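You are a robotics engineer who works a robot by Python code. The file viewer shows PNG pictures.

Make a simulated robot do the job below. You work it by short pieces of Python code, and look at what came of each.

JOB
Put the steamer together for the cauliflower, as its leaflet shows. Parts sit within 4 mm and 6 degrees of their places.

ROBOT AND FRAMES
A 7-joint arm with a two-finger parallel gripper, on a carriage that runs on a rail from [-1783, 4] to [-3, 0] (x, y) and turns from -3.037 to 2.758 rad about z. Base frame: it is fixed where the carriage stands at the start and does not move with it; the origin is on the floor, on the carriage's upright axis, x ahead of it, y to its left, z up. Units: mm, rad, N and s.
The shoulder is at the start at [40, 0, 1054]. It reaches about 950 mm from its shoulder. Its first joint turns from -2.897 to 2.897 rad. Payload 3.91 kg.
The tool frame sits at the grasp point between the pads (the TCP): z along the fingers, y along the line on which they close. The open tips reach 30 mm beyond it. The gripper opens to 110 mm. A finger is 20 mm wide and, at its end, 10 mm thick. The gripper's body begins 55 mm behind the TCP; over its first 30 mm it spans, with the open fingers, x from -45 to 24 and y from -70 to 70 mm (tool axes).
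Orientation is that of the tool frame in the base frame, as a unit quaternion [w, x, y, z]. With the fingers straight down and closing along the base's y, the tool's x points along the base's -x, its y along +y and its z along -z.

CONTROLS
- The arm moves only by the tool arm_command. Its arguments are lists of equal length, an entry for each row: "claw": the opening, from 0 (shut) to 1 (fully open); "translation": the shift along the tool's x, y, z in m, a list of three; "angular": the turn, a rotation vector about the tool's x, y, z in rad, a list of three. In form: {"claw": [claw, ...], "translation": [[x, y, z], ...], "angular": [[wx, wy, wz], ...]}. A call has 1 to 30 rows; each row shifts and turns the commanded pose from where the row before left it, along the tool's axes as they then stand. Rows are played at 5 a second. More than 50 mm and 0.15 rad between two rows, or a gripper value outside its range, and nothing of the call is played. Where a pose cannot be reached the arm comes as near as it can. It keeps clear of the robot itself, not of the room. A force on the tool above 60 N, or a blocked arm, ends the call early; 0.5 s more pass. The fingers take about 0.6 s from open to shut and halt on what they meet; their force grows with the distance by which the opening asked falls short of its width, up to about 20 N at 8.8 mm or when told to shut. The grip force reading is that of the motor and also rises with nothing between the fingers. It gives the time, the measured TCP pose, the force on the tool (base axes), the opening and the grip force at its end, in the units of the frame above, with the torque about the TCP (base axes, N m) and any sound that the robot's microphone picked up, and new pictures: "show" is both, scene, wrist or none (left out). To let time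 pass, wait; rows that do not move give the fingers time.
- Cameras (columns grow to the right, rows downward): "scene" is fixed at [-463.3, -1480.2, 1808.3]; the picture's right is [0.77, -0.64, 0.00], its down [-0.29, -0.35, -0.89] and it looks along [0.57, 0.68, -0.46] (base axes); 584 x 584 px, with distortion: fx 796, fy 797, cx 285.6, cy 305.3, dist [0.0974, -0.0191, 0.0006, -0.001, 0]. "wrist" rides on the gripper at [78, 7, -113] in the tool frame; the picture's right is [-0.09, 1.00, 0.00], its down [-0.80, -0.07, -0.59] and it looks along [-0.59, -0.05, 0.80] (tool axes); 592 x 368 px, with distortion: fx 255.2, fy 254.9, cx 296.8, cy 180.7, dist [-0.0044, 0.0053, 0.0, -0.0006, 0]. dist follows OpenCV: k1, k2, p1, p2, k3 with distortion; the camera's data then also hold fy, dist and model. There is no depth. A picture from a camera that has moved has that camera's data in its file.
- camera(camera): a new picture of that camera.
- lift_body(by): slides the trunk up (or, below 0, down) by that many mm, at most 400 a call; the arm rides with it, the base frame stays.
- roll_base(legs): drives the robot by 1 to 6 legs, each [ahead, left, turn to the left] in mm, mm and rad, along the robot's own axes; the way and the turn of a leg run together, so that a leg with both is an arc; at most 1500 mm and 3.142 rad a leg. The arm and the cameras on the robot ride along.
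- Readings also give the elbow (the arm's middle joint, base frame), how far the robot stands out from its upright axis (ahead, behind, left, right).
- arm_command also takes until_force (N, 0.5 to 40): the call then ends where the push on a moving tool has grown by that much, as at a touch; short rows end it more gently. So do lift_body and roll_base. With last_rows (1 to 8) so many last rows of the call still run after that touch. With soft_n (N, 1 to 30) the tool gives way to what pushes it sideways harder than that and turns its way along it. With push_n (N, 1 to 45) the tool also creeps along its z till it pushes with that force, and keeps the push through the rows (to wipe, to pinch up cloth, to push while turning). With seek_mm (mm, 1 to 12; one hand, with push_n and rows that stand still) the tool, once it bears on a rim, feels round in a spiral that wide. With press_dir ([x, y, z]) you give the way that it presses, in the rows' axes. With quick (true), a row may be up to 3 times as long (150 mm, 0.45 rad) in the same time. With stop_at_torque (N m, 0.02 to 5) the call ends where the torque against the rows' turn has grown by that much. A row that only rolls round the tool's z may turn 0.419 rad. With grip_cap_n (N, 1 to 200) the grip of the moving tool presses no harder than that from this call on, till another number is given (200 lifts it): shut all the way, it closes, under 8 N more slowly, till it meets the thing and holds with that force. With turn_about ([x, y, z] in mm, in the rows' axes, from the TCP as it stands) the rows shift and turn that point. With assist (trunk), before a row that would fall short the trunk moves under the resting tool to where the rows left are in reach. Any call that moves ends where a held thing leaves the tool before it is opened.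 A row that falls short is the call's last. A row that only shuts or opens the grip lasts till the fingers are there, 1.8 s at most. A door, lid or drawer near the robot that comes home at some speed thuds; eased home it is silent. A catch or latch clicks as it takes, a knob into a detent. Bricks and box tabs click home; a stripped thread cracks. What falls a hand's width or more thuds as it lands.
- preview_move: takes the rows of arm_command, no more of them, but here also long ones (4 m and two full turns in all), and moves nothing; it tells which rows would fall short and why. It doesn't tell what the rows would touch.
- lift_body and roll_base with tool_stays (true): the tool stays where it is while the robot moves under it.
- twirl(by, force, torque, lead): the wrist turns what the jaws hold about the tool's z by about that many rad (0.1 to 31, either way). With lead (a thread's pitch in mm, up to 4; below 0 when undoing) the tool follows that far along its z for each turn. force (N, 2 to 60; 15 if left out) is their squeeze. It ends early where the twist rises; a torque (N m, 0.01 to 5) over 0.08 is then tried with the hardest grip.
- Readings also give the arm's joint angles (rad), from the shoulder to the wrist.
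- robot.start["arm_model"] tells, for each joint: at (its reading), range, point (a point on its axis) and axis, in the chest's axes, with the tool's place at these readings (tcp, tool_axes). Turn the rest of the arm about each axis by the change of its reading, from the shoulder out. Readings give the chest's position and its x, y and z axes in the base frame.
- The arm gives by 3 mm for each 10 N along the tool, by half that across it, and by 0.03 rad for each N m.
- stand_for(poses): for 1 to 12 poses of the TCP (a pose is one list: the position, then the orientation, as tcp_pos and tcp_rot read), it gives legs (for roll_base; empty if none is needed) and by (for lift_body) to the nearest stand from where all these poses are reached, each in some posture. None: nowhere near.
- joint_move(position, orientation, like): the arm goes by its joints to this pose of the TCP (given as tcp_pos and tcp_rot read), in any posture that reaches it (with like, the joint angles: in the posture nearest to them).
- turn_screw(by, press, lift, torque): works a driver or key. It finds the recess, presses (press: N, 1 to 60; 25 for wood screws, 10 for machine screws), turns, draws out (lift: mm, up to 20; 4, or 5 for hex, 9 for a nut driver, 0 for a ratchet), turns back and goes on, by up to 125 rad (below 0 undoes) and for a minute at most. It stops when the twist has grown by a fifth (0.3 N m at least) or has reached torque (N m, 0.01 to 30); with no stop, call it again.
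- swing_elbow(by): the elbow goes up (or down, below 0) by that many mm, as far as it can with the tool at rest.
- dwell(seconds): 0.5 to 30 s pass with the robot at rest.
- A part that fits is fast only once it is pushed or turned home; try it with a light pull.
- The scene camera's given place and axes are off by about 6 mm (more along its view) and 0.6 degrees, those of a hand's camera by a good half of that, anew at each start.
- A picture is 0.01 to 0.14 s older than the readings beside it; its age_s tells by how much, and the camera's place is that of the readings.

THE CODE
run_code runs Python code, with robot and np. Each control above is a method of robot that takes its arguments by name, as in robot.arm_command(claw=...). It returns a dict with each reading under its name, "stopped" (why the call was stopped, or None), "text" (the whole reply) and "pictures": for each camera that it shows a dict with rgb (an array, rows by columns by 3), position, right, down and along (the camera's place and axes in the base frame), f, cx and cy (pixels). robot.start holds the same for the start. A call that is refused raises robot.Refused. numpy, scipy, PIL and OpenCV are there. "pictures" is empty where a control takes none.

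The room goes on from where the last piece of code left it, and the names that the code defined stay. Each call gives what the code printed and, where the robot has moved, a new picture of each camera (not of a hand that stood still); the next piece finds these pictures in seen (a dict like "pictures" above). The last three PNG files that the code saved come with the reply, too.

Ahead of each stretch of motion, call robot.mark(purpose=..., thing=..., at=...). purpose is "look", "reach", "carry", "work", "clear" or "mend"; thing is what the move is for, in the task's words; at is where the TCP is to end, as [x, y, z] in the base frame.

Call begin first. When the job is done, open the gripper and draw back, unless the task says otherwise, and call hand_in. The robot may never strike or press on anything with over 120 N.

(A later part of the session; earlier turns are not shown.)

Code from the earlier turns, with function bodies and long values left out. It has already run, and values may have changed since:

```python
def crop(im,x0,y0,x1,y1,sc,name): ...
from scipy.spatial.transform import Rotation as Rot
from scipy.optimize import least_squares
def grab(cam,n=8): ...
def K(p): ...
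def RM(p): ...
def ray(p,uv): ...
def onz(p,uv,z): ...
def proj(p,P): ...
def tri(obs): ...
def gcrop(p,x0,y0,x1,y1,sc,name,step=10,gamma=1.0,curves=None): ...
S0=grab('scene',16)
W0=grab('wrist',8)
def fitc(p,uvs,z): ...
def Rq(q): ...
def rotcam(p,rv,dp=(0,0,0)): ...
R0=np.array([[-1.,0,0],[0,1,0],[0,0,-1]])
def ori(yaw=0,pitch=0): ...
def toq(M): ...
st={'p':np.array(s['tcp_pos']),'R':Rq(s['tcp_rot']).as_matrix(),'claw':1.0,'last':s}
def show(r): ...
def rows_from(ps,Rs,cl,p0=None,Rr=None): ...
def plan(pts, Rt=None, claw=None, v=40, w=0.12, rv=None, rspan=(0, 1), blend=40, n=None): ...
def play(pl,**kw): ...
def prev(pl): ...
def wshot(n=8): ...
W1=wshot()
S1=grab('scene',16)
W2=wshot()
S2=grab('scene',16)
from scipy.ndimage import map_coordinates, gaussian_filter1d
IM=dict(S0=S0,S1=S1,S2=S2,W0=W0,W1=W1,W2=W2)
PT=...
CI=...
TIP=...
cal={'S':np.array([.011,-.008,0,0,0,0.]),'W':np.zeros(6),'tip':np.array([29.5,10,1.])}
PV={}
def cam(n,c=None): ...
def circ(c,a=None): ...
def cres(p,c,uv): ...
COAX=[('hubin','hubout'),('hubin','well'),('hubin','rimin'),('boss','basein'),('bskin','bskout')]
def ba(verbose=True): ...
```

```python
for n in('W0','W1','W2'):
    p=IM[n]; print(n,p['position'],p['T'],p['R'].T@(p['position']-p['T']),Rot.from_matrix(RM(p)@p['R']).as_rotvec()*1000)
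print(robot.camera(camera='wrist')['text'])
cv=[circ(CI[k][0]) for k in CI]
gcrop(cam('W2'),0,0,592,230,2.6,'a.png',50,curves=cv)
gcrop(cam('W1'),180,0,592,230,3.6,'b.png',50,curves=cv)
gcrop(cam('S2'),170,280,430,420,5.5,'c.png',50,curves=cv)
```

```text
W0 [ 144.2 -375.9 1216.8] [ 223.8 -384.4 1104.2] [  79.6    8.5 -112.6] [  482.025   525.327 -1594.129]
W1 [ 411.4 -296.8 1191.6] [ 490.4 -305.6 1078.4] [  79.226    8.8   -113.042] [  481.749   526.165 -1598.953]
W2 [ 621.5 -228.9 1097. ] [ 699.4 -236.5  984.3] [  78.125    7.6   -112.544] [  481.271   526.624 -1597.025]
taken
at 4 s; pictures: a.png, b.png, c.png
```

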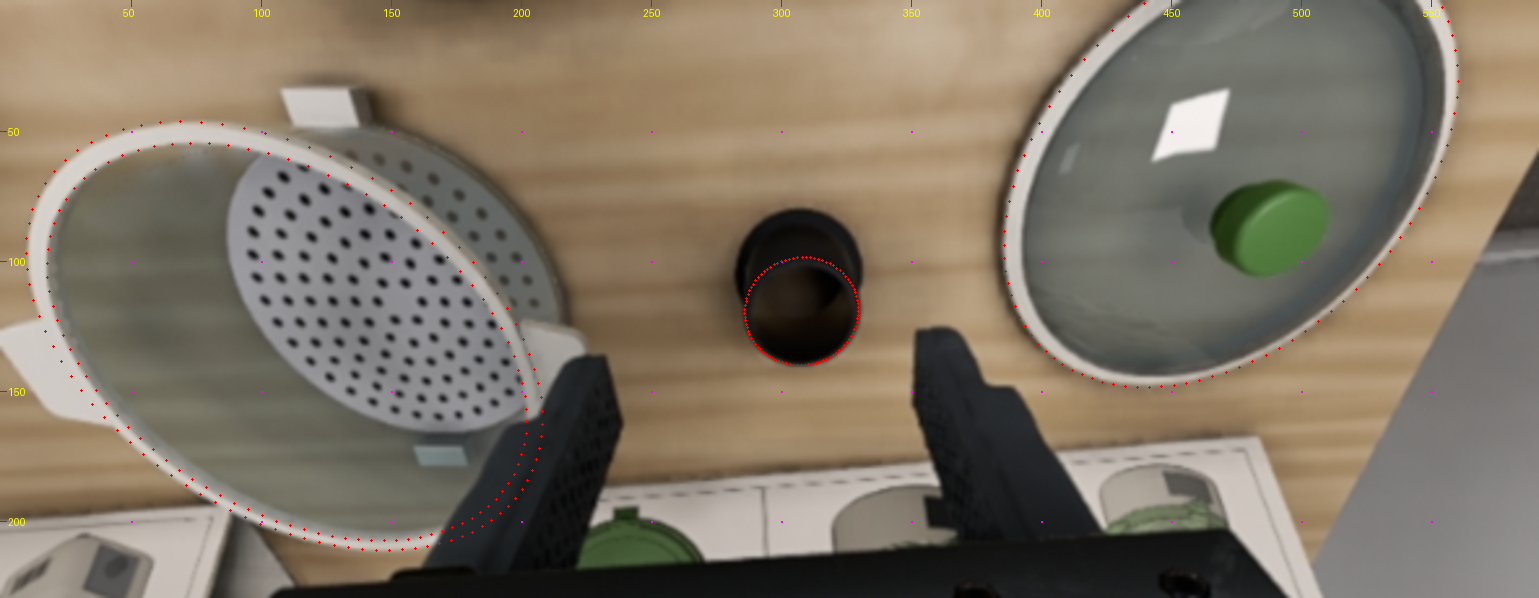

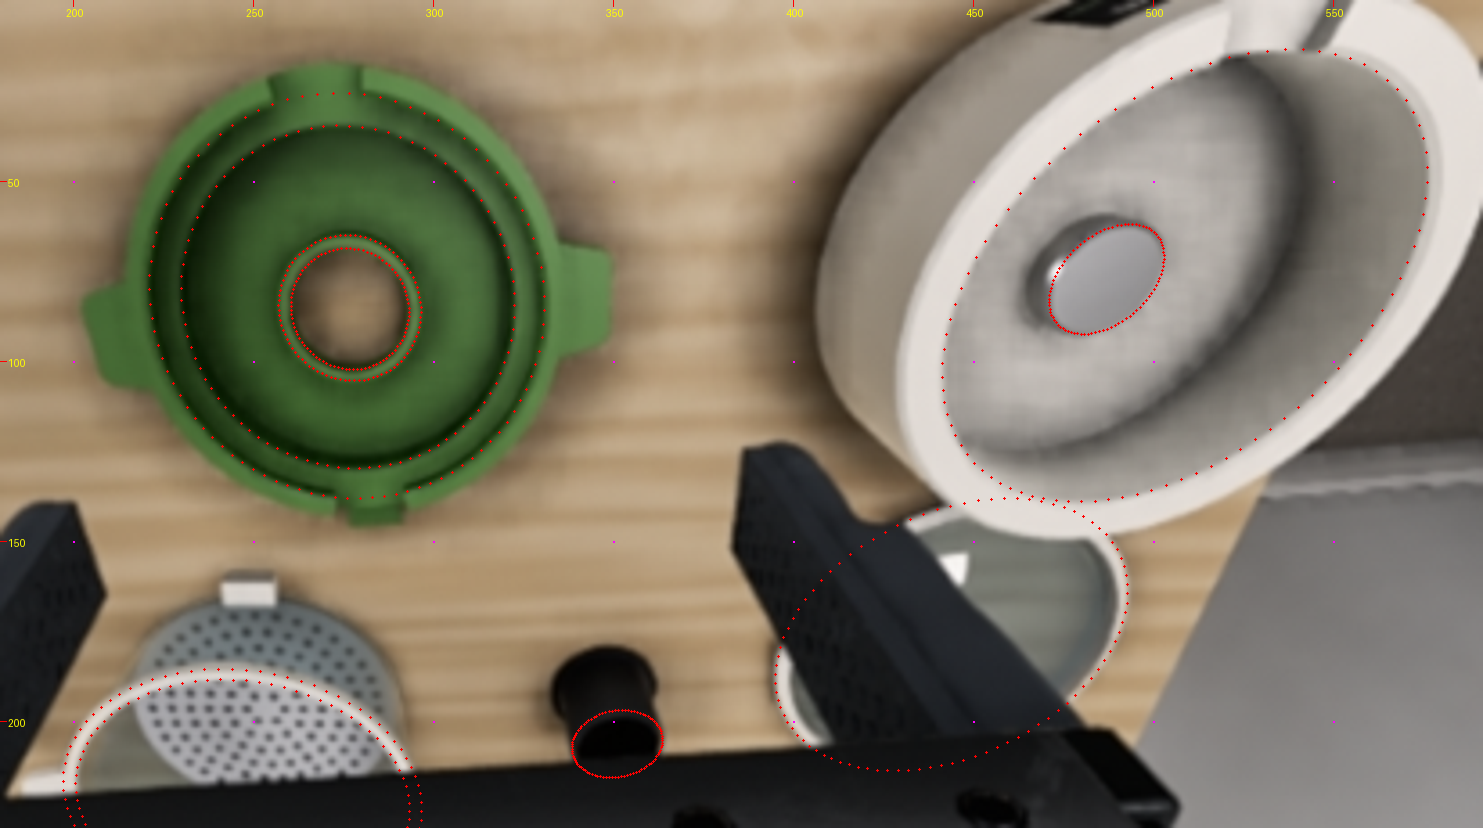

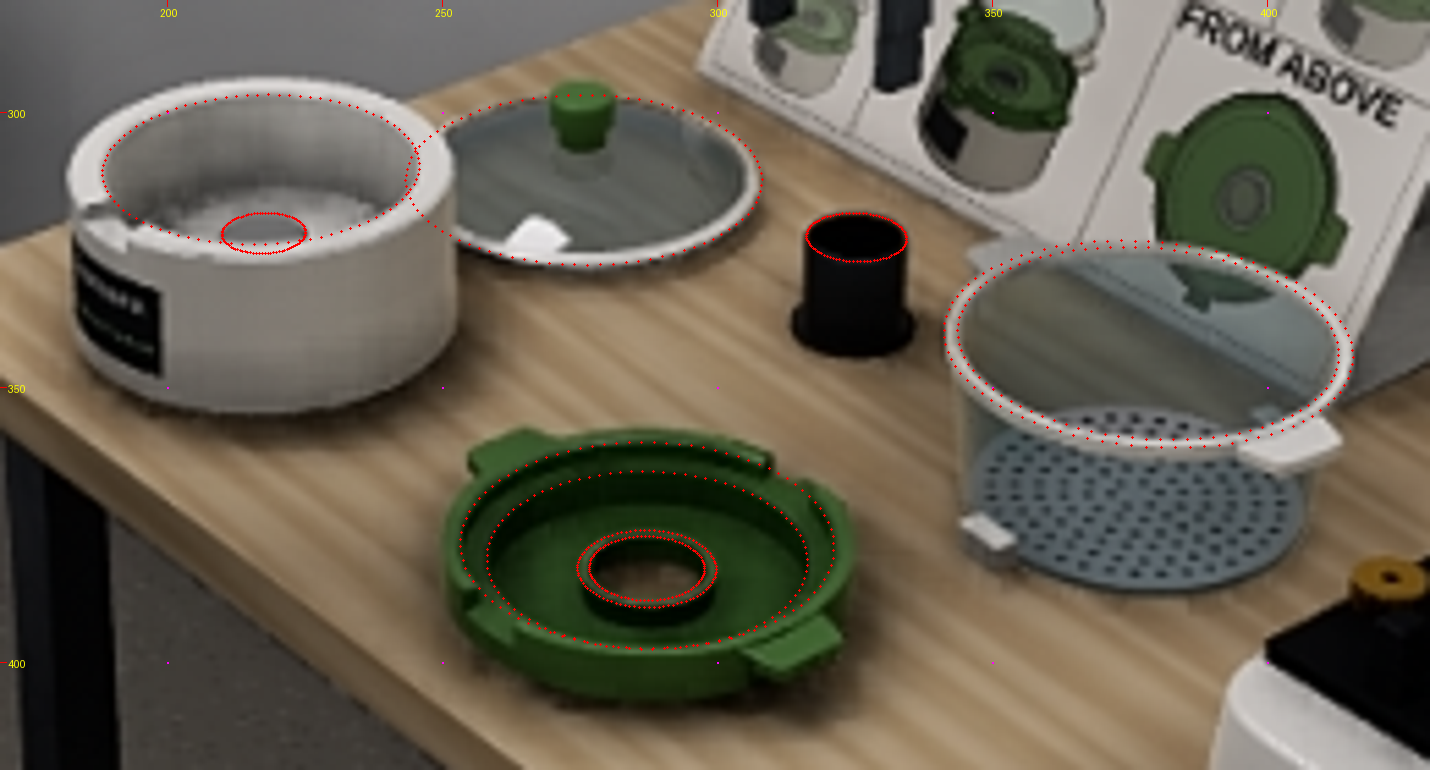

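```python
HE_p=np.array([78.6,7.9,-112.8]); HE_R=Rot.from_rotvec([.4817,.5260,-1.5967]).as_matrix()
NU={}
def pose(n,nu=None):
    e=(NU if nu is None else nu).get(n[1:],np.zeros(6)); return IM[n]['T']+e[3:],Rot.from_rotvec(e[:3]).as_matrix()@IM[n]['R']
def cam(n,c=None,nu=None):
    c=c or cal; e=c[n[0]]; p=dict(IM[n])
    if n[0]=='W':
        T_,R_=pose(n,nu); p['position']=T_+R_@HE_p; p['right'],p['down'],p['along']=HE_R@R_.T
    return rotcam(p,e[:3],e[3:])
def ba(verbose=True):
    pn=list(PT);cn=list(CI);nn=sorted({n[1:] for n in IM})
    for k in pn:
        if k not in PV: PV[k]=tri([(cam(n),uv) for n,uv in PT[k]])[0]
    x0=np.concatenate([cal['S'],cal['W'],cal['tip']]+[PV[k] for k in pn]+[CI[k][0] for k in cn]+[NU.get(k,np.zeros(6)) for k in nn])
    def unp(x):
        c={'S':x[:6],'W':x[6:12],'tip':x[12:15]};o=15
        P={k:x[o+3*i:o+3*i+3] for i,k in enumerate(pn)};o+=3*len(pn)
        C={k:x[o+4*i:o+4*i+4] for i,k in enumerate(cn)};o+=4*len(cn)
        return c,P,C,{k:x[o+6*i:o+6*i+6] for i,k in enumerate(nn)}
    def f(x,rep=False):
        c,P,C,nu=unp(x);cm={n:cam(n,c,nu) for n in IM};out=[]
        def add(nm,v,sg):
            out.append(np.ravel(v)/sg)
            if rep and np.sqrt(np.mean(np.square(v)))>.6: print('   res',nm,np.round(np.ravel(v)[:8],1))
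        out+= [c['S']/[.01,.01,.01,5,5,9],c['W']/[.006,.006,.006,2.5,2.5,4],(c['tip']-[29.5,10,1])/[1,.5,1]]
        for k in nn: out.append(nu[k]/[.0015,.0015,.0015,.4,.4,.4])
        for n,sy,sx,g,uv in TIP:
            T_,R_=pose(n,nu)
            X=R_@np.array([sx*c['tip'][1],sy*(g/2+c['tip'][2]),c['tip'][0]])+T_
            add('tip'+n,proj(cm[n],X)[0]-uv,.5)
        for k in pn:
            for n,uv in PT[k]: add(k+n,proj(cm[n],P[k])[0]-uv,.5)
        for k in cn:
            for n,uv in CI[k][1].items(): add(k+n,cres(cm[n],C[k],uv),.4*max(1,np.sqrt(len(uv)/10)))
        for a,b in COAX: out.append((C[a][:2]-C[b][:2])/.2)
        if 'bfloor' in P: out.append((P['bfloor'][:2]-C['bskin'][:2])/.3)
        return np.concatenate(out)
    r=least_squares(f,x0,x_scale='jac',loss='soft_l1',f_scale=2,max_nfev=12)
    c,P,C,nu=unp(r.x);cal.update(c);PV.update(P);NU.update(nu)
    sd=unp(np.sqrt(np.diag(np.linalg.pinv(r.jac.T@r.jac))))
    for k in cn: CI[k][0]=C[k]
    if verbose:
        f(r.x,True);print(c)
        for k in pn: print(k,P[k].round(1),sd[1][k].round(1))
        for k in cn: print(k,C[k].round(1),sd[2][k].round(1))
CI['bskin'][1]['W1']=CI['bskin'][1]['W1'][:2];CI['bskout'][1]['W2']=CI['bskout'][1]['W2'][:3];CI['lid'][1]['W2'].pop(3);CI['basein'][1]['W1'].pop()
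ba()
c=CI['tubetop'][0]
assert abs(c[0]-729)<2.5 and abs(c[1]+225.7)<2.5
robot.mark(purpose='reach',thing='black tube of the steamer',at=[float(c[0]),float(c[1]),846])
r=play(plan([[c[0],c[1]+.4,905],[c[0],c[1]+.4,846]],ori(),v=30))
```

```text
{'S': array([ 0.013, -0.003,  0.014,  4.907, -2.131, 11.185]), 'W': array([-0.004, -0.004,  0.001,  0.705,  1.561,  2.205]), 'tip': array([29.556,  9.615,  1.161])}
bfloor [ 725.2 -407.3  805.1] [0.8 0.7 1.8]
lugL [ 638.7 -411.7  813.7] [0.8 0.9 1.5]
lugR [ 640.7 -386.1  814.2] [0.8 0.9 1.6]
leaf [836.7  12.9 803. ] [3.6 4.  4.4]
corner [405.3  77.5 801.7] [5.3 8.9 7.4]
knob [710.5 -51.7 855. ] [1.4 2.2 2.9]
tnotchR [ 434.7 -317.2  830. ] [0.8 0.8 1.7]
tnotchBR [ 591.9 -318.9  828.9] [1.2 0.9 2. ]
tubetop [ 729.  -225.   848.2   22.5] [0.9 0.6 1.7 0.2]
hubin [ 517.5 -333.4  814.7   23.5] [0.7 0.7 1.4 0.2]
hubout [ 517.5 -333.4  814.6   28.3] [0.7 0.7 1.4 0.2]
well [ 517.5 -333.5  819.9   65.2] [0.7 0.7 1.6 0.3]
rimin [ 517.6 -333.3  827.5   75.8] [0.7 0.7 1.4 0.4]
boss [519.9 -61.5 850.9  18.6] [1.1 1.6 2.2 0.3]
basein [519.8 -61.5 884.7  69.8] [1.1 1.6 2.  0.5]
bskin [ 725.2 -407.2  880.5   78.6] [0.7 0.7 1.4 0.3]
bskout [ 725.3 -407.2  879.9   84.4] [0.7 0.7 1.5 0.3]
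lid [711.1 -52.1 811.4  84.9] [1.1 1.3 2.  0.5]
t 5.9 pos [730.7, -224.9, 844.3] ypr [0.    0.115 0.   ] F [0.0, -0.8, 0.8] M [0.01, 0.0, -0.02] gap 70.0 gf 0.0 stop None
  q [0.286, 1.265, -0.087, 0.641, 0.087, 1.239, -0.342] {"joints allow a turn about the tool's z of": [3.491, -2.793]}
at 6 s; pictures: scene, wrist
```

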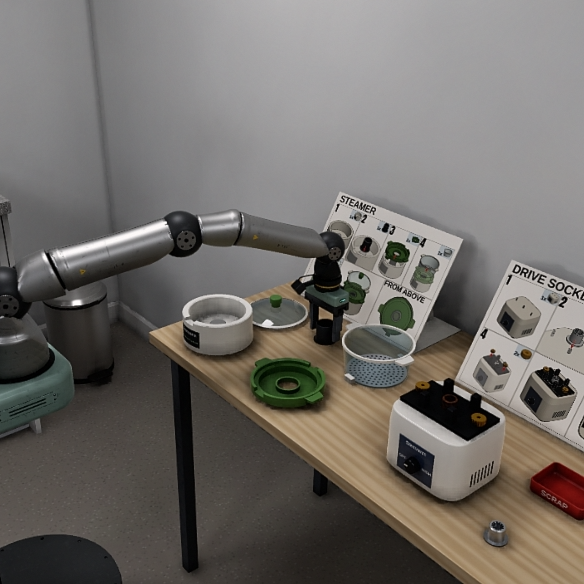

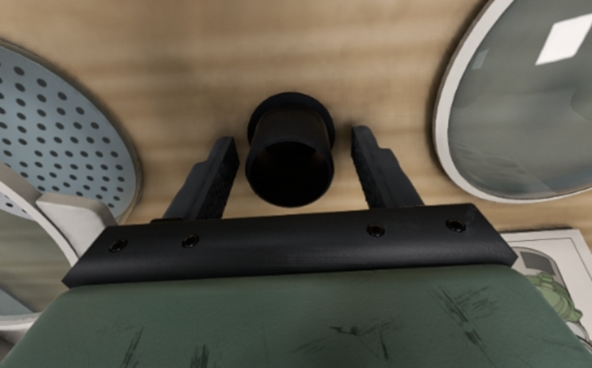

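```python
def shots(i):
    w=wshot(); sc=grab('scene',16); sc['T']=w['T'];sc['R']=w['R']; IM['W%s'%i]=w;IM['S%s'%i]=sc; return w,sc
W3,S3=shots(3)
print(W3['R'].T@(W3['position']-W3['T']))
def grip(c,**kw):
    r=robot.arm_command(claw=[c],translation=[[0,0,0]],angular=[[0,0,0]],**kw); st['claw']=c; st['last']=r; show(r); return r
r=grip(0.0)
W4,S4=shots(4)
gcrop(cam('W3'),210,80,385,220,7,'a.png',gamma=.5,curves=[circ(CI['tubetop'][0])])
gcrop(cam('W4'),210,80,385,220,7,'b.png',gamma=.5,curves=[circ(CI['tubetop'][0])])
gcrop(cam('W3'),0,0,592,300,2.6,'c.png',20,curves=[circ(CI[k][0]) for k in('lid','bskin','bskout')])
```

```text
[  79.126    8.7   -112.842]
t 6.8 pos [730.7, -224.9, 844.2] ypr [0.    0.115 0.   ] F [-0.7, -0.7, 0.0] M [-0.01, -0.02, 0.03] gap 45.3 gf 19.8 stop None
  q [0.286, 1.265, -0.087, 0.642, 0.087, 1.237, -0.342] {'mean force': [0.0, -0.03, 0.03], "joints allow a turn about the tool's z of": [3.491, -2.793]}
at 7 s; pictures: scene, wrist, a.png, b.png, c.png
```

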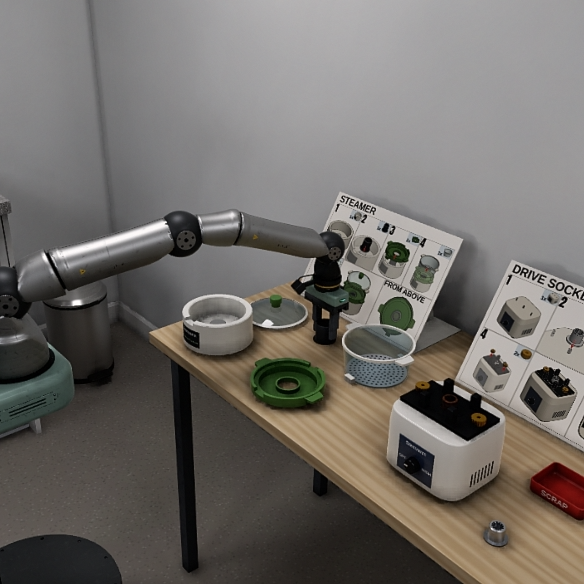

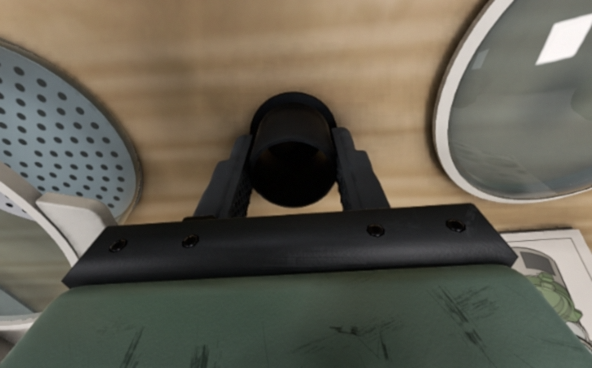

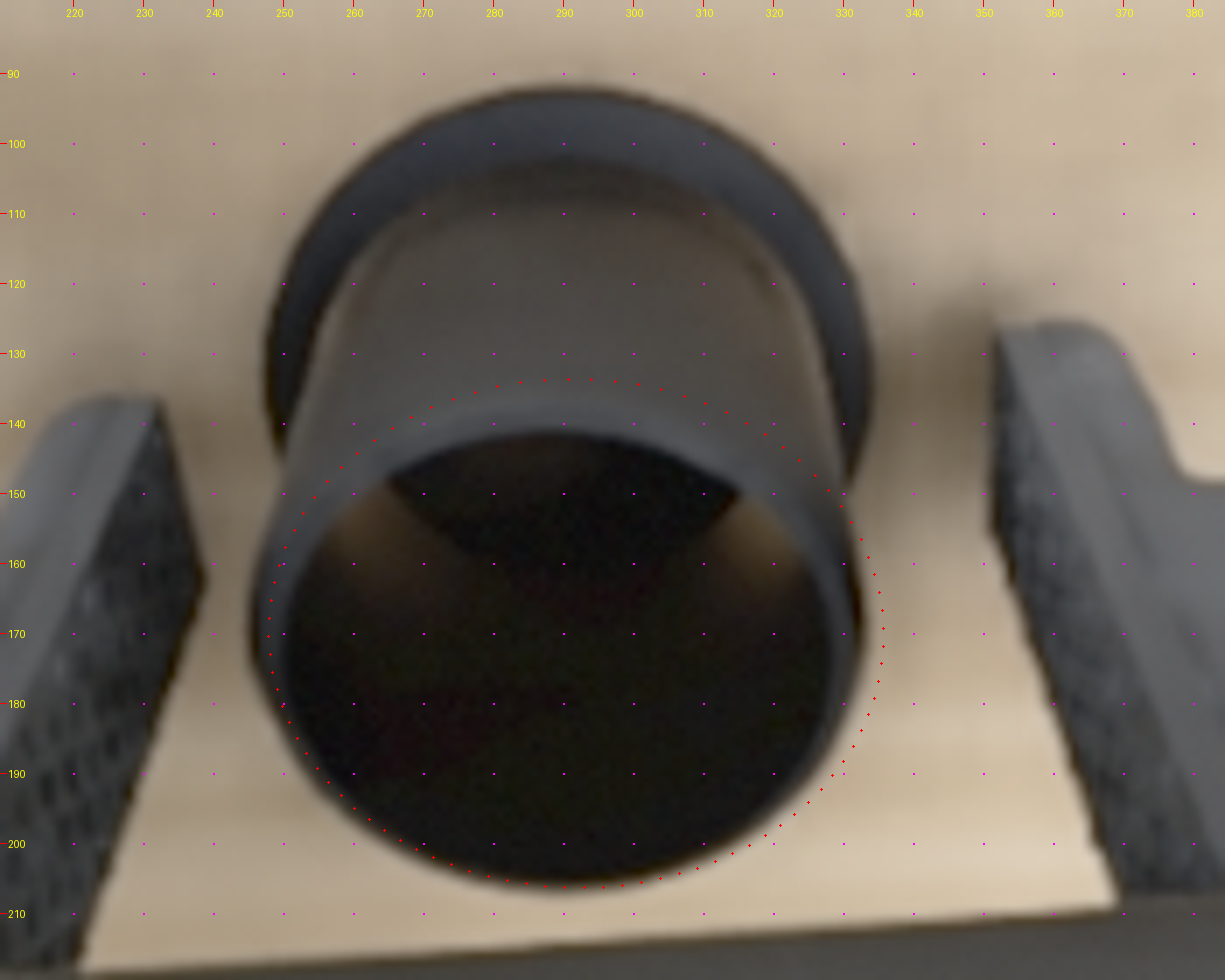

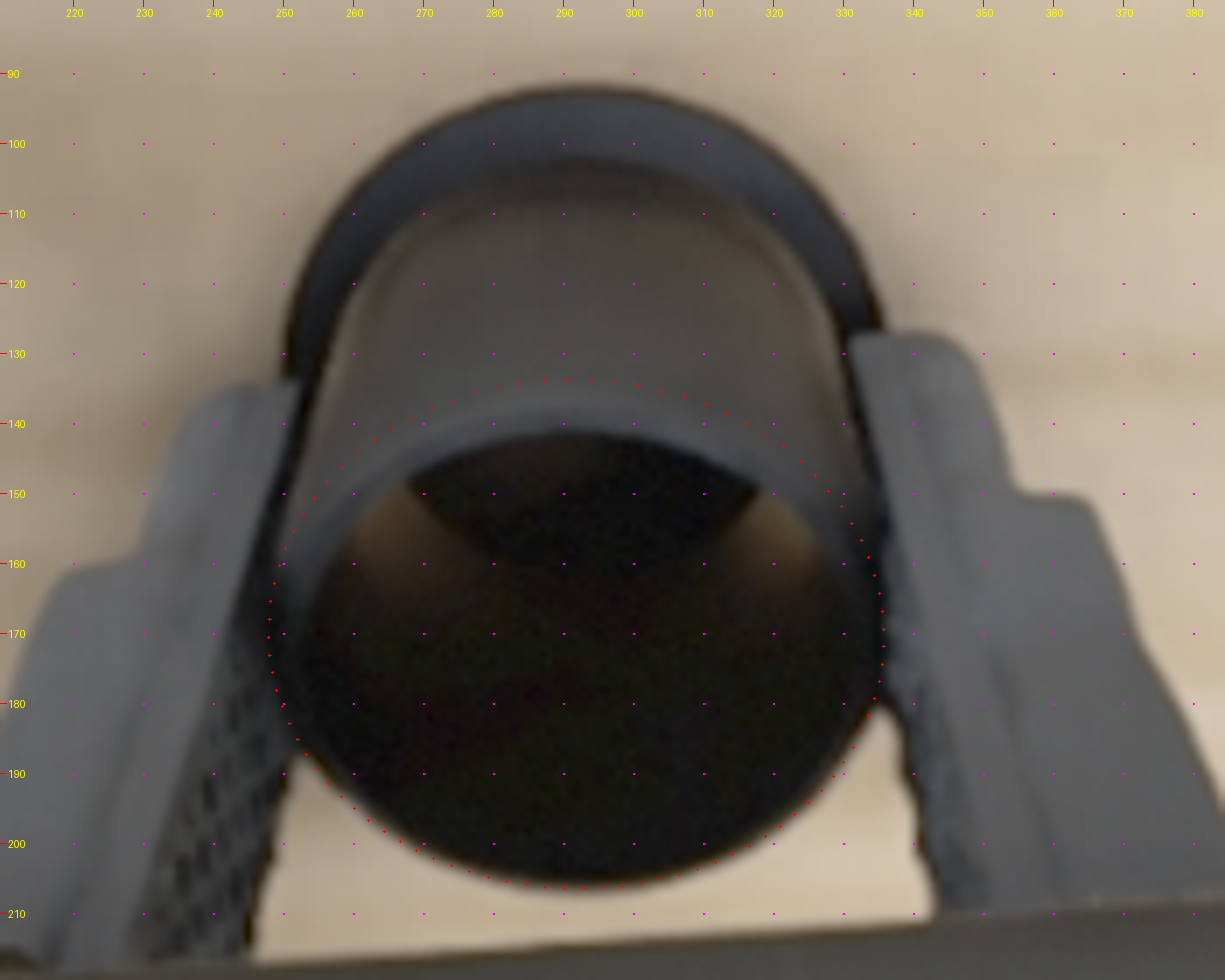

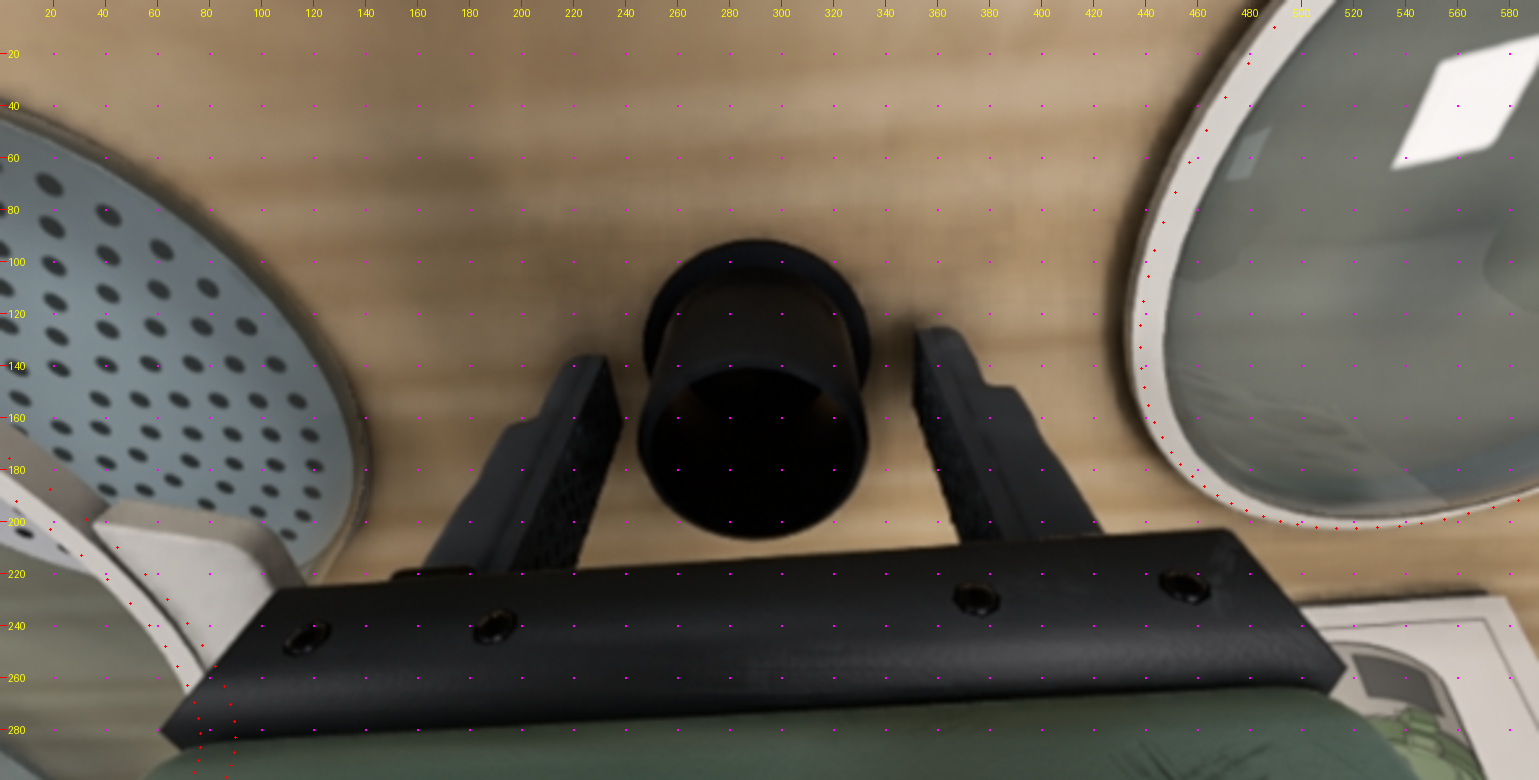

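```python
robot.mark(purpose='carry',thing='black tube of the steamer',at=[520,-61,886])
p=st['p'].copy()
r=play(plan([[p[0],p[1],930],[600,-125,968],[516,-61.5,965]],ori(),v=40,blend=45))
W5,S5=shots(5)
print(W5['R'].T@(W5['position']-W5['T']))
gcrop(cam('W5'),150,0,440,225,5,'a.png',gamma=1,curves=[circ(CI[k][0]) for k in('boss','basein')])
```

```text
t 9.3 pos [514.1, -60.6, 963.6] ypr [0.    0.115 0.   ] F [-0.2, -0.1, -1.1] M [-0.03, 0.01, -0.03] gap 45.3 gf 20.1 stop None
  q [0.056, 0.417, -0.086, 1.906, 0.047, 0.822, -0.166] {"joints allow a turn about the tool's z of": [4.014, -3.84]}
[  80.724    8.4   -112.039]
at 9 s; pictures: scene, wrist, a.png
```

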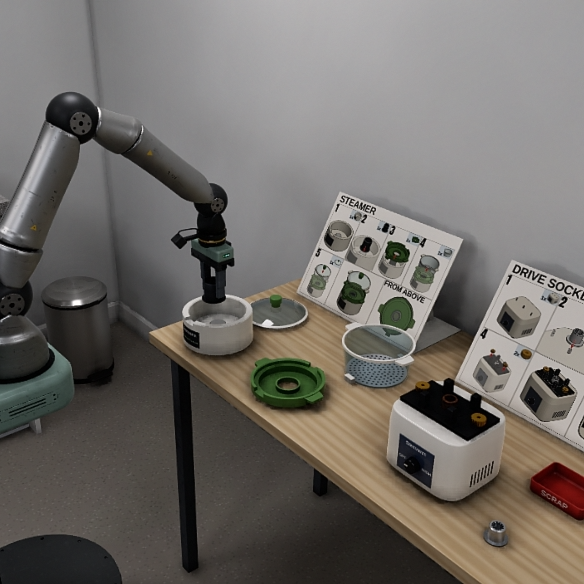

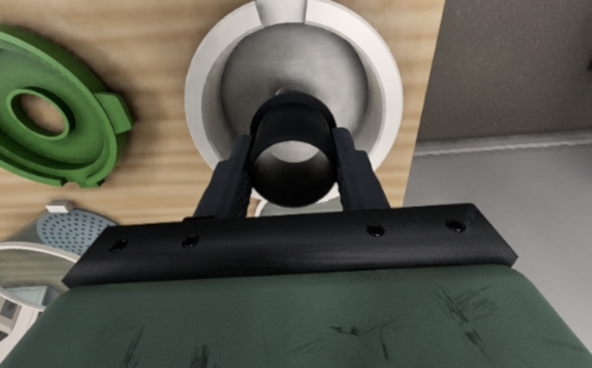

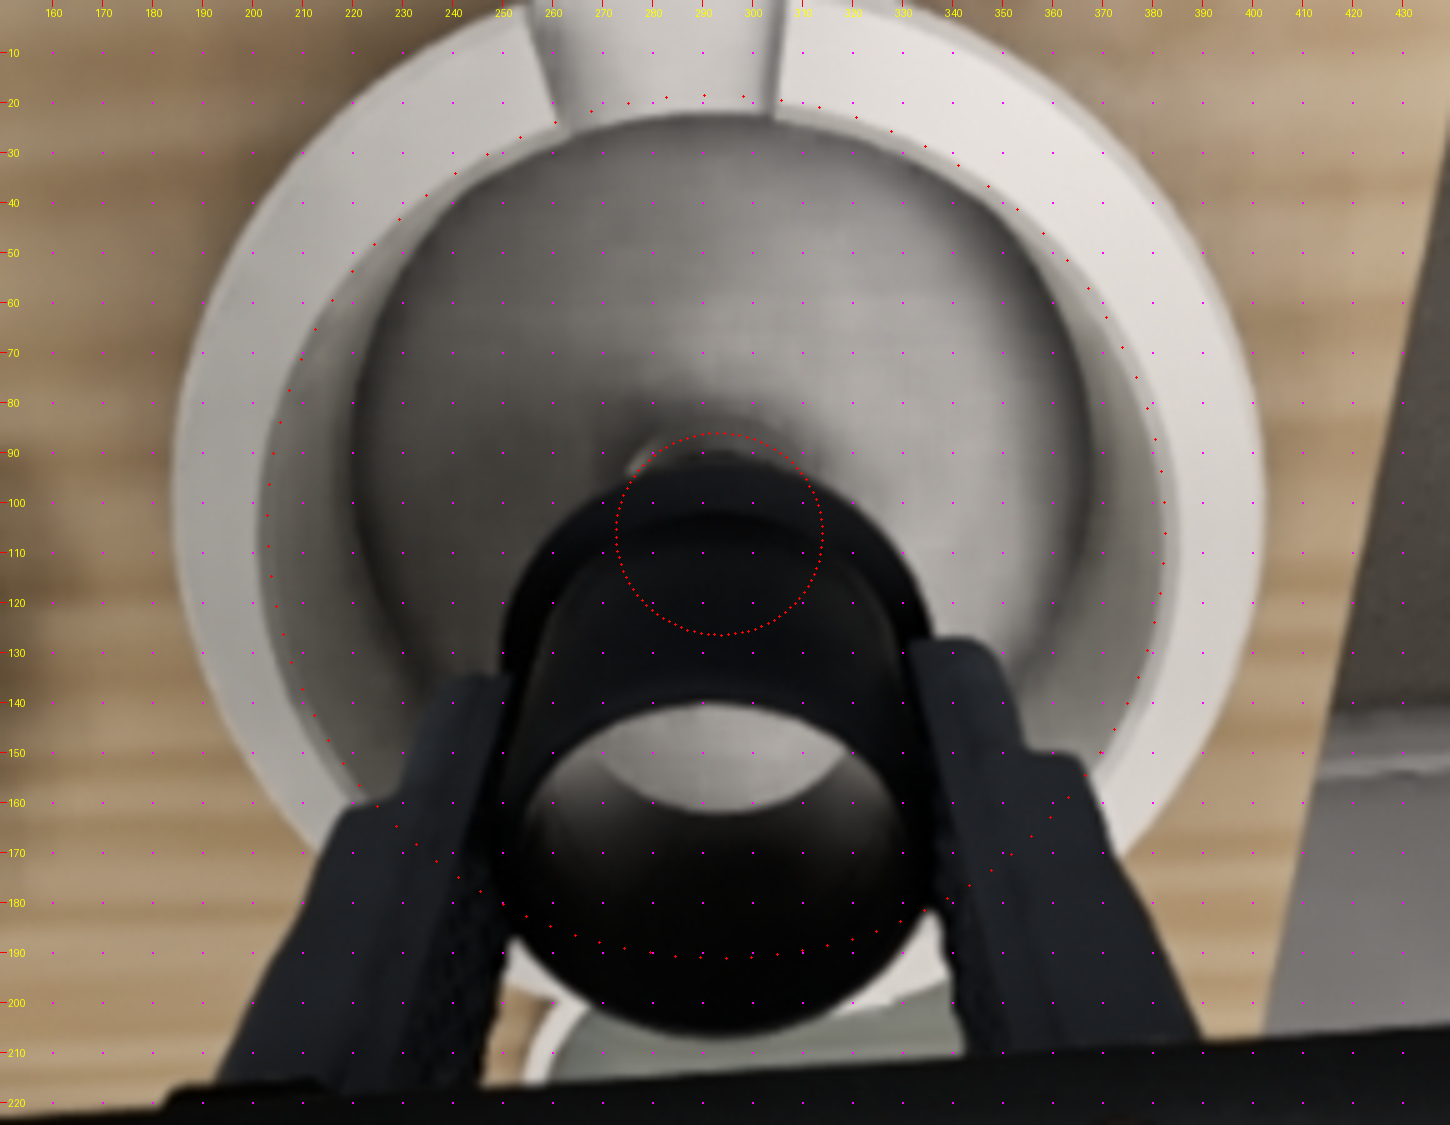

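```python
HE_p=np.array([79.3,8.4,-112.6])
def campose(i):
    p=IM['W%s'%i]; R_=RM(p).T@HE_R; return p['position']-R_@HE_p,R_
_cp={}
def pose(n,nu=None):
    e=(NU if nu is None else nu).get(n[1:],np.zeros(6))
    if n[1:] not in _cp: _cp[n[1:]]=campose(n[1:])
    T_,R_=_cp[n[1:]]
    return T_+e[3:],Rot.from_rotvec(e[:3]).as_matrix()@R_
for i in range(6): print(i,campose(i)[0],IM['W%d'%i]['T'],Rot.from_matrix(campose(i)[1]@R0.T).as_euler('ZYX',degrees=True))
def edges(n,c,rng,pol=0,sr=3,step=6,ch=None,thr=3,gam=1):
    p=cam(n); im=IM[n]['rgb']; g=im.mean(2) if ch is None else im@np.array(ch,float)
    if gam!=1: g=255*(np.clip(g,0,255)/255)**gam
    a=np.radians(np.concatenate([np.arange(a0,a1+.1,step) for a0,a1 in rng]))
    q=proj(p,circ(c,a)); t=proj(p,circ(c,a+1e-3))-q; t/=np.linalg.norm(t,axis=1,keepdims=True)
    nr=np.c_[t[:,1],-t[:,0]]; o=proj(p,circ([c[0],c[1],c[2],c[3]+1],a))-q; nr*=np.sign((nr*o).sum(1))[:,None]
    ss=np.arange(-sr,sr+.01,.1);out=[]
    for Q,N,Tn in zip(q,nr,t):
        if not(2<Q[0]<g.shape[1]-3 and 2<Q[1]<g.shape[0]-3): continue
        f=lambda s_:np.mean([map_coordinates(g,[Q[1]+s_*N[1]+k*Tn[1],Q[0]+s_*N[0]+k*Tn[0]],order=1) for k in(-1,-.5,0,.5,1)],0)
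        d=gaussian_filter1d(f(ss+.6)-f(ss-.6),3); d=np.abs(d) if pol==0 else d*pol
        j=np.argmax(d)
        if 0<j<len(ss)-1 and d[j]>thr: out.append(Q+ss[j]*N)
    return np.array(out)
NU.clear()
CI['tubein']=[np.array([729,-225.7,848,20.]),{'W3':[(289,141),(250,173),(328,172),(265,148),(315,149.7),(290,205)],'W2':[(308,101.7),(288,119.5),(327.3,119.5),(307.5,138)]}]
CI['tubetop'][1]['W3']=[(245,169),(333,169),(290,207.2)]
COAX.append(('tubein','tubetop'))
b=CI['basein'][0].copy(); b[0]+=1
CI['basein'][1]['W5']=edges('W5',b,[(50,160),(205,305)],1,3)
CI['basein'][1]['W1']=edges('W1',b,[(-80,120)],1,3)
CI['baseout']=[np.array([520,-61,884,87.]),{}]
print(fitc(cam('W5'),[(183.7,98),(402.7,103),(210,28),(365,24.5),(200,157)],884))
bo=np.r_[fitc(cam('W5'),[(183.7,98),(402.7,103),(210,28),(365,24.5),(200,157)],884)[0],884,fitc(cam('W5'),[(183.7,98),(402.7,103),(210,28),(365,24.5),(200,157)],884)[1]]
CI['baseout']=[bo,{'W5':edges('W5',bo,[(50,150),(210,305)],-1,3,ch=[0,0,1]),'W1':edges('W1',bo,[(10,100)],-1,4,ch=[0,0,1]),'S2':edges('S2',bo,[(-30,130)],-1,2,ch=[0,0,1])}]
CI['hubout'][1]['W5']=edges('W5',CI['hubout'][0],[(0,359)],-1,2.5,ch=[0,1,0],step=15)
CI['well'][1]['W5']=edges('W5',CI['well'][0],[(-60,170)],1,3,ch=[0,1,0],step=10)
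ba(); print(NU)
gcrop(cam('W5'),0,0,440,300,3.5,'a.png',20,curves=[circ(CI[k][0]) for k in CI])
```

```text
0 [ 223.519 -384.117 1104.2  ] [ 223.8 -384.4 1104.2] [ 0.15   0.001 -0.013]
1 [ 490.455 -305.298 1078.835] [ 490.4 -305.6 1078.4] [-0.122  0.116  0.036]
2 [ 700.579 -237.4    984.252] [ 699.4 -236.5  984.3] [-0.03  0.11 -0.03]
3 [ 730.98  -224.769  844.628] [ 730.7 -224.9  844.3] [-0.079  0.055 -0.031]
4 [ 730.979 -224.775  844.428] [ 730.7 -224.9  844.2] [-0.079  0.055 -0.033]
5 [512.602 -60.536 962.986] [514.1 -60.6 963.6] [-0.023  0.15   0.049]
(array([521.219, -61.415]), np.float64(85.32263987969162), array([-0.7,  0.5,  1. , -0.8,  0.1]))
   res tipS0 [ 0.8 -0.5]
   res bossS1 [ 0.4 -1.  -0.3]
   res baseinW5 [-1.   0.2  0.1 -0.  -0.2 -0.2 -0.5 -0.4]
{'S': array([ 0.012, -0.004,  0.011,  3.469, -0.62 ,  5.686]), 'W': array([-0.004, -0.003,  0.   ,  0.489,  2.353,  2.37 ]), 'tip': array([29.578,  9.625,  1.215])}
bfloor [ 725.7 -408.4  804.3] [0.7 0.6 1.7]
lugL [ 639.  -412.6  813.2] [0.7 0.8 1.5]
lugR [ 641.  -387.   813.7] [0.7 0.7 1.5]
leaf [836.7  10.5 804.6] [3.4 3.6 4.2]
corner [400.7  70.  808.1] [4.7 7.8 6.5]
knob [711.4 -52.8 855.7] [1.3 2.  2.8]
tnotchR [ 434.6 -317.1  829.8] [0.7 0.6 1.6]
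tnotchBR [ 592.1 -319.2  828.6] [1.2 0.8 1.9]
tubetop [ 729.4 -226.   848.8   22.5] [0.7 0.3 1.4 0.2]
hubin [ 517.6 -333.5  814.3   23.5] [0.6 0.4 1.3 0.2]
hubout [ 517.6 -333.5  814.    28.1] [0.6 0.4 1.2 0.1]
well [ 517.5 -333.6  818.9   65.5] [0.6 0.4 1.3 0.2]
rimin [ 517.6 -333.4  827.2   76. ] [0.6 0.4 1.4 0.3]
boss [520.3 -62.5 852.5  18.5] [0.6 0.5 1.4 0.2]
basein [520.3 -62.5 886.7  69.7] [0.5 0.4 1.3 0.2]
bskin [ 725.8 -408.4  880.1   78.8] [0.6 0.5 1.3 0.3]
bskout [ 725.8 -408.4  879.4   84.5] [0.6 0.5 1.4 0.3]
lid [712.  -52.9 811.8  84.8] [0.9 1.1 1.8 0.5]
tubein [ 729.4 -226.   850.1   19.8] [0.7 0.3 1.5 0.2]
baseout [520.  -61.2 886.8  83.8] [0.6 0.4 1.4 0.4]
{'0': array([-0.   , -0.   , -0.002, -0.061, -0.118, -0.016]), '1': array([ 0.   ,  0.001,  0.001, -0.089, -0.064, -0.038]), '2': array([ 0.001,  0.   , -0.001, -0.083, -0.008,  0.234]), '3': array([ 0.   , -0.   , -0.   , -0.082,  0.237, -0.104]), '4': array([-0., -0., -0.,  0., -0., -0.]), '5': array([-0.   , -0.   ,  0.001,  0.31 , -0.033, -0.067])}
at 9 s; pictures: a.png
```

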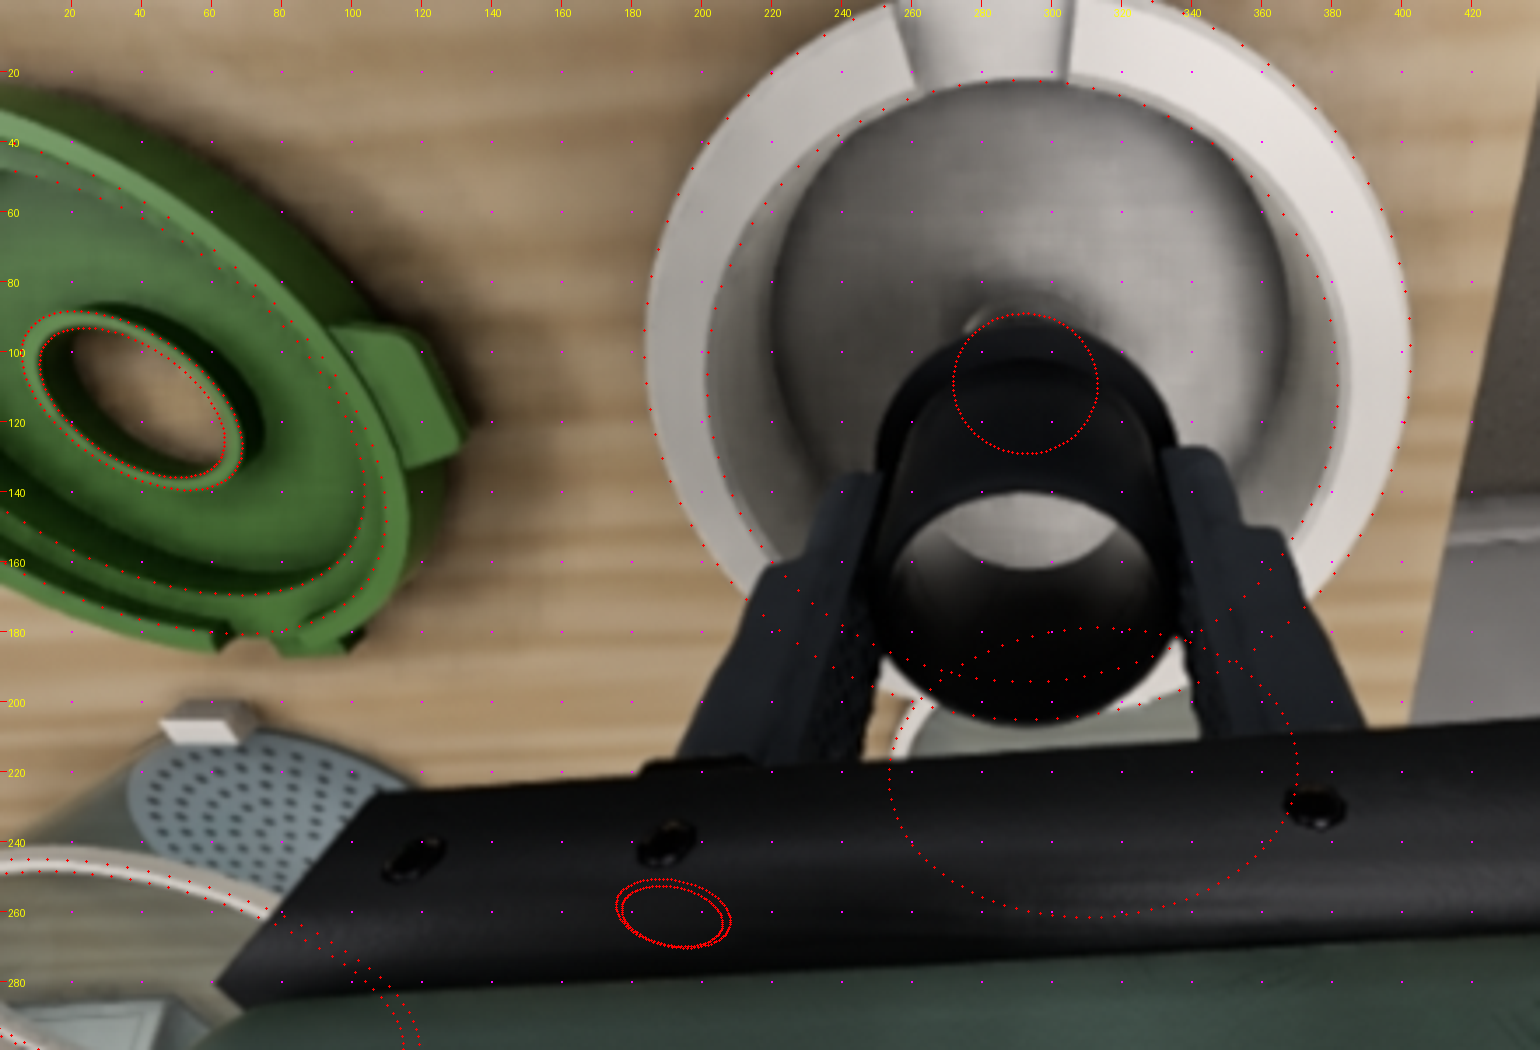

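```python
def here():
    p=robot.camera(camera='wrist')['pictures']['wrist']; R_=RM(p).T@HE_R; return p['position']-R_@HE_p,R_
def off(): return st['p']-here()[0]
o=off(); print(o)
r=play(plan([np.array([521.2,-61.3,925])+o,np.array([521.2,-61.3,903])+o],ori(),v=22))
W6,S6=shots(6); print(here()[0],off())
gcrop(cam('W6'),130,0,460,225,4.5,'a.png',gamma=.7,curves=[circ(CI[k][0]) for k in('boss','basein','baseout')])
```

```text
[ 3.398 -0.964  2.014]
t 10.4 pos [523.0, -62.5, 902.9] ypr [0.    0.115 0.   ] F [-0.3, -0.3, 0.7] M [-0.01, -0.04, 0.0] gap 45.3 gf 20.2 stop None
  q [0.068, 0.543, -0.075, 1.906, 0.061, 0.698, -0.178] {"joints allow a turn about the tool's z of": [4.014, -3.84]}
[523.825 -62.859 902.382] [0.773 0.595 2.633]
at 10 s; pictures: scene, wrist, a.png
```

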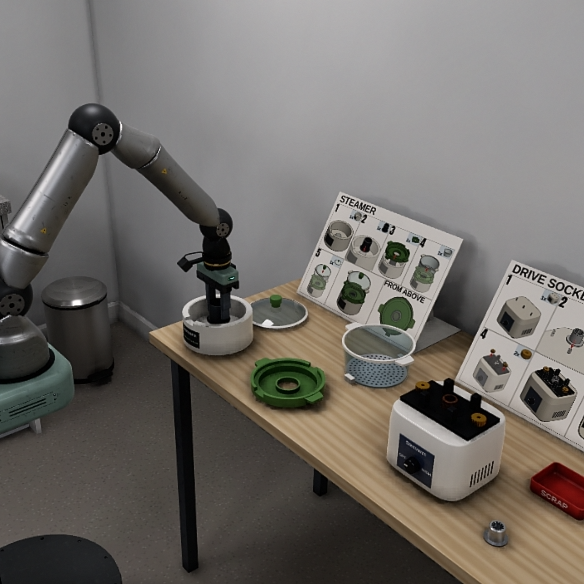

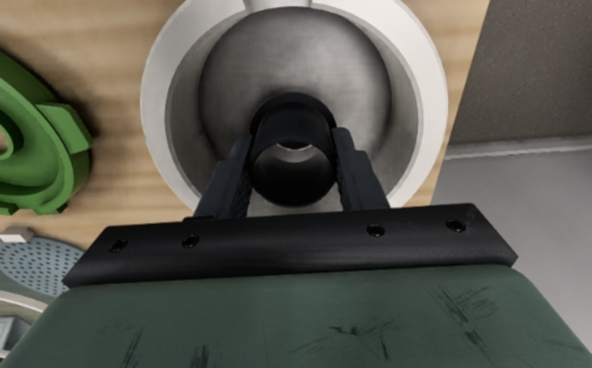

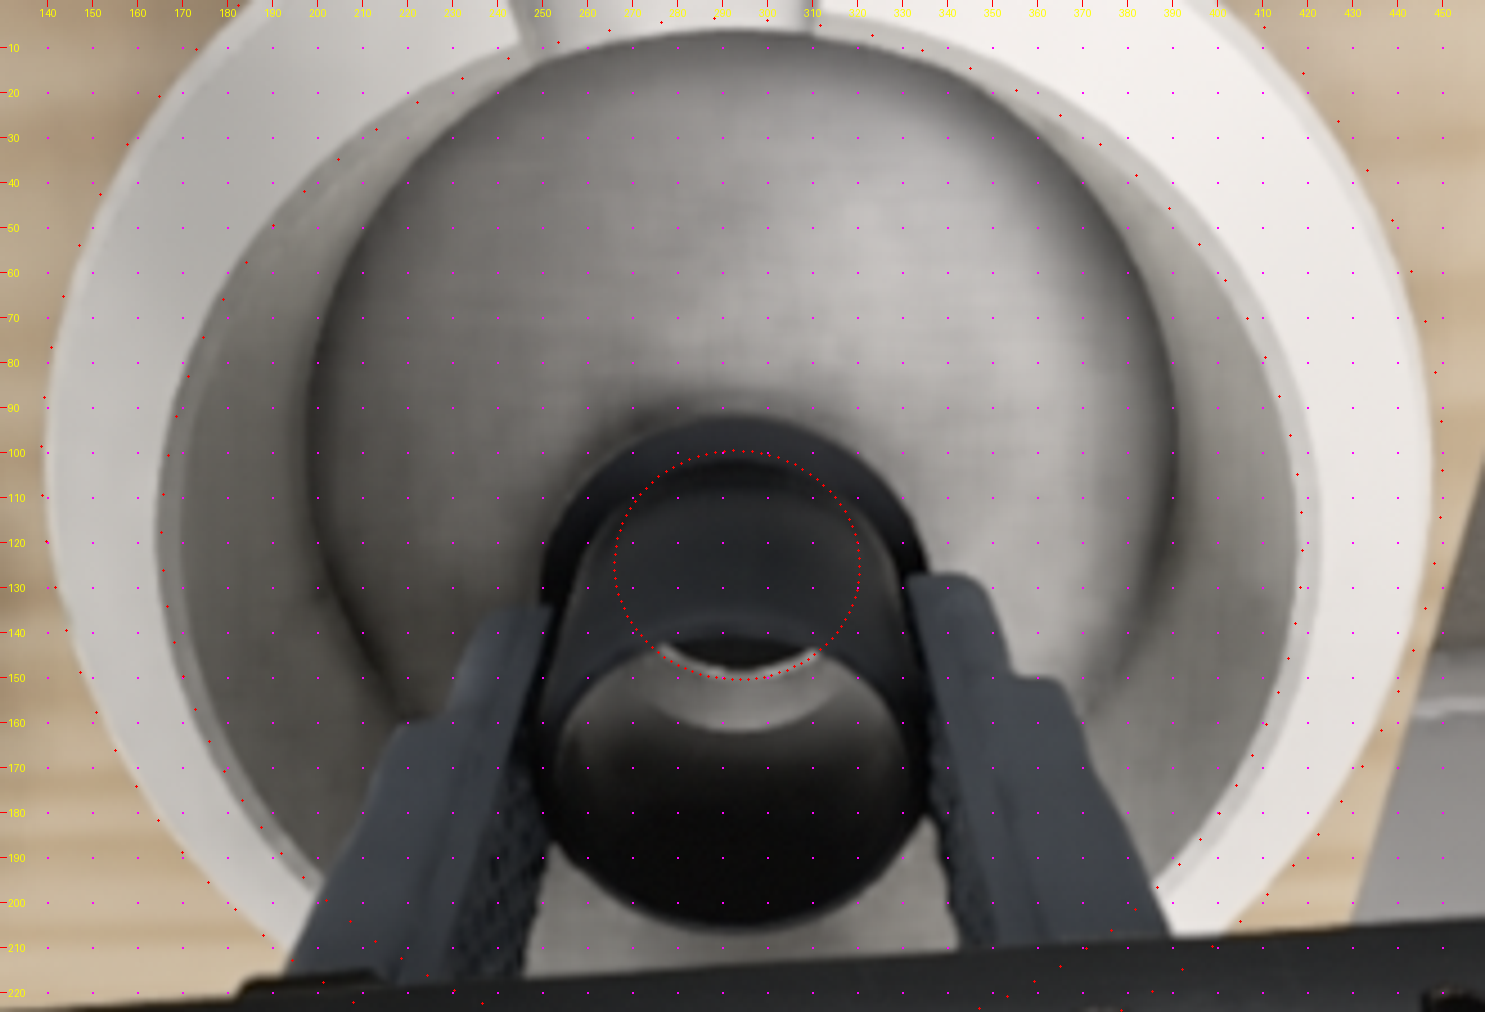

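```python
b=np.array([520.2,-61.7,884,68.8]); b2=np.array([520.2,-61.7,886,71.])
CI['basein']=[b,{'W6':edges('W6',b,[(45,140),(240,315)],1,2),'W1':CI['basein'][1]['W1'],'S1':[(217,296.5),(188.3,310.3),(245.3,309.5)]}]
CI['basein2']=[b2,{'W6':edges('W6',b2,[(45,160),(200,315)],1,2.2),'W5':edges('W5',b2,[(50,160),(205,305)],1,1.5)}]
CI['baseout'][1]['W6']=edges('W6',CI['baseout'][0],[(45,130),(230,315)],-1,4,ch=[0,0,1])
COAX+=[('basein','basein2'),('basein','baseout')]
ba(False)
for k in('boss','basein','basein2','baseout','tubein','tubetop'): print(k,CI[k][0])
tube_off=CI['tubein'][0][0]-pose('W3')[0][0]
d=np.array([CI['basein'][0][0]-tube_off,CI['basein'][0][1]])-pose('W6')[0][:2]; print(tube_off,d)
assert np.abs(d).max()<3.2
p=st['p']+np.r_[d*.9,0]
r=play(plan([p+[0,0,-3],p+[0,0,-22]],ori(),v=3.2,blend=1),until_force=4)
W7,S7=shots(7); print(here()[0])
gcrop(cam('W7'),130,0,460,225,4.5,'a.png',gamma=.7,curves=[circ(CI[k][0]) for k in('boss','basein','baseout')])
```

```text
boss [520.898 -61.52  849.933  18.623]
basein [520.833 -61.512 884.206  69.697]
basein2 [520.826 -61.478 886.367  71.635]
baseout [520.784 -61.498 884.863  84.491]
tubein [ 729.597 -226.171  849.738   19.874]
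tubetop [ 729.601 -226.166  848.522   22.588]
-1.3524786304240024 [-1.35   1.068]
t 12.3 pos [522.6, -61.5, 882.6] ypr [0.    0.115 0.   ] F [-1.5, 0.2, 0.0] M [-0.03, 0.04, -0.01] gap 45.3 gf 20.2 stop None
  q [0.068, 0.576, -0.072, 1.916, 0.063, 0.651, -0.178] {"joints allow a turn about the tool's z of": [4.014, -3.84]}
[522.003 -60.425 883.571]
at 12 s; pictures: scene, wrist, a.png
```

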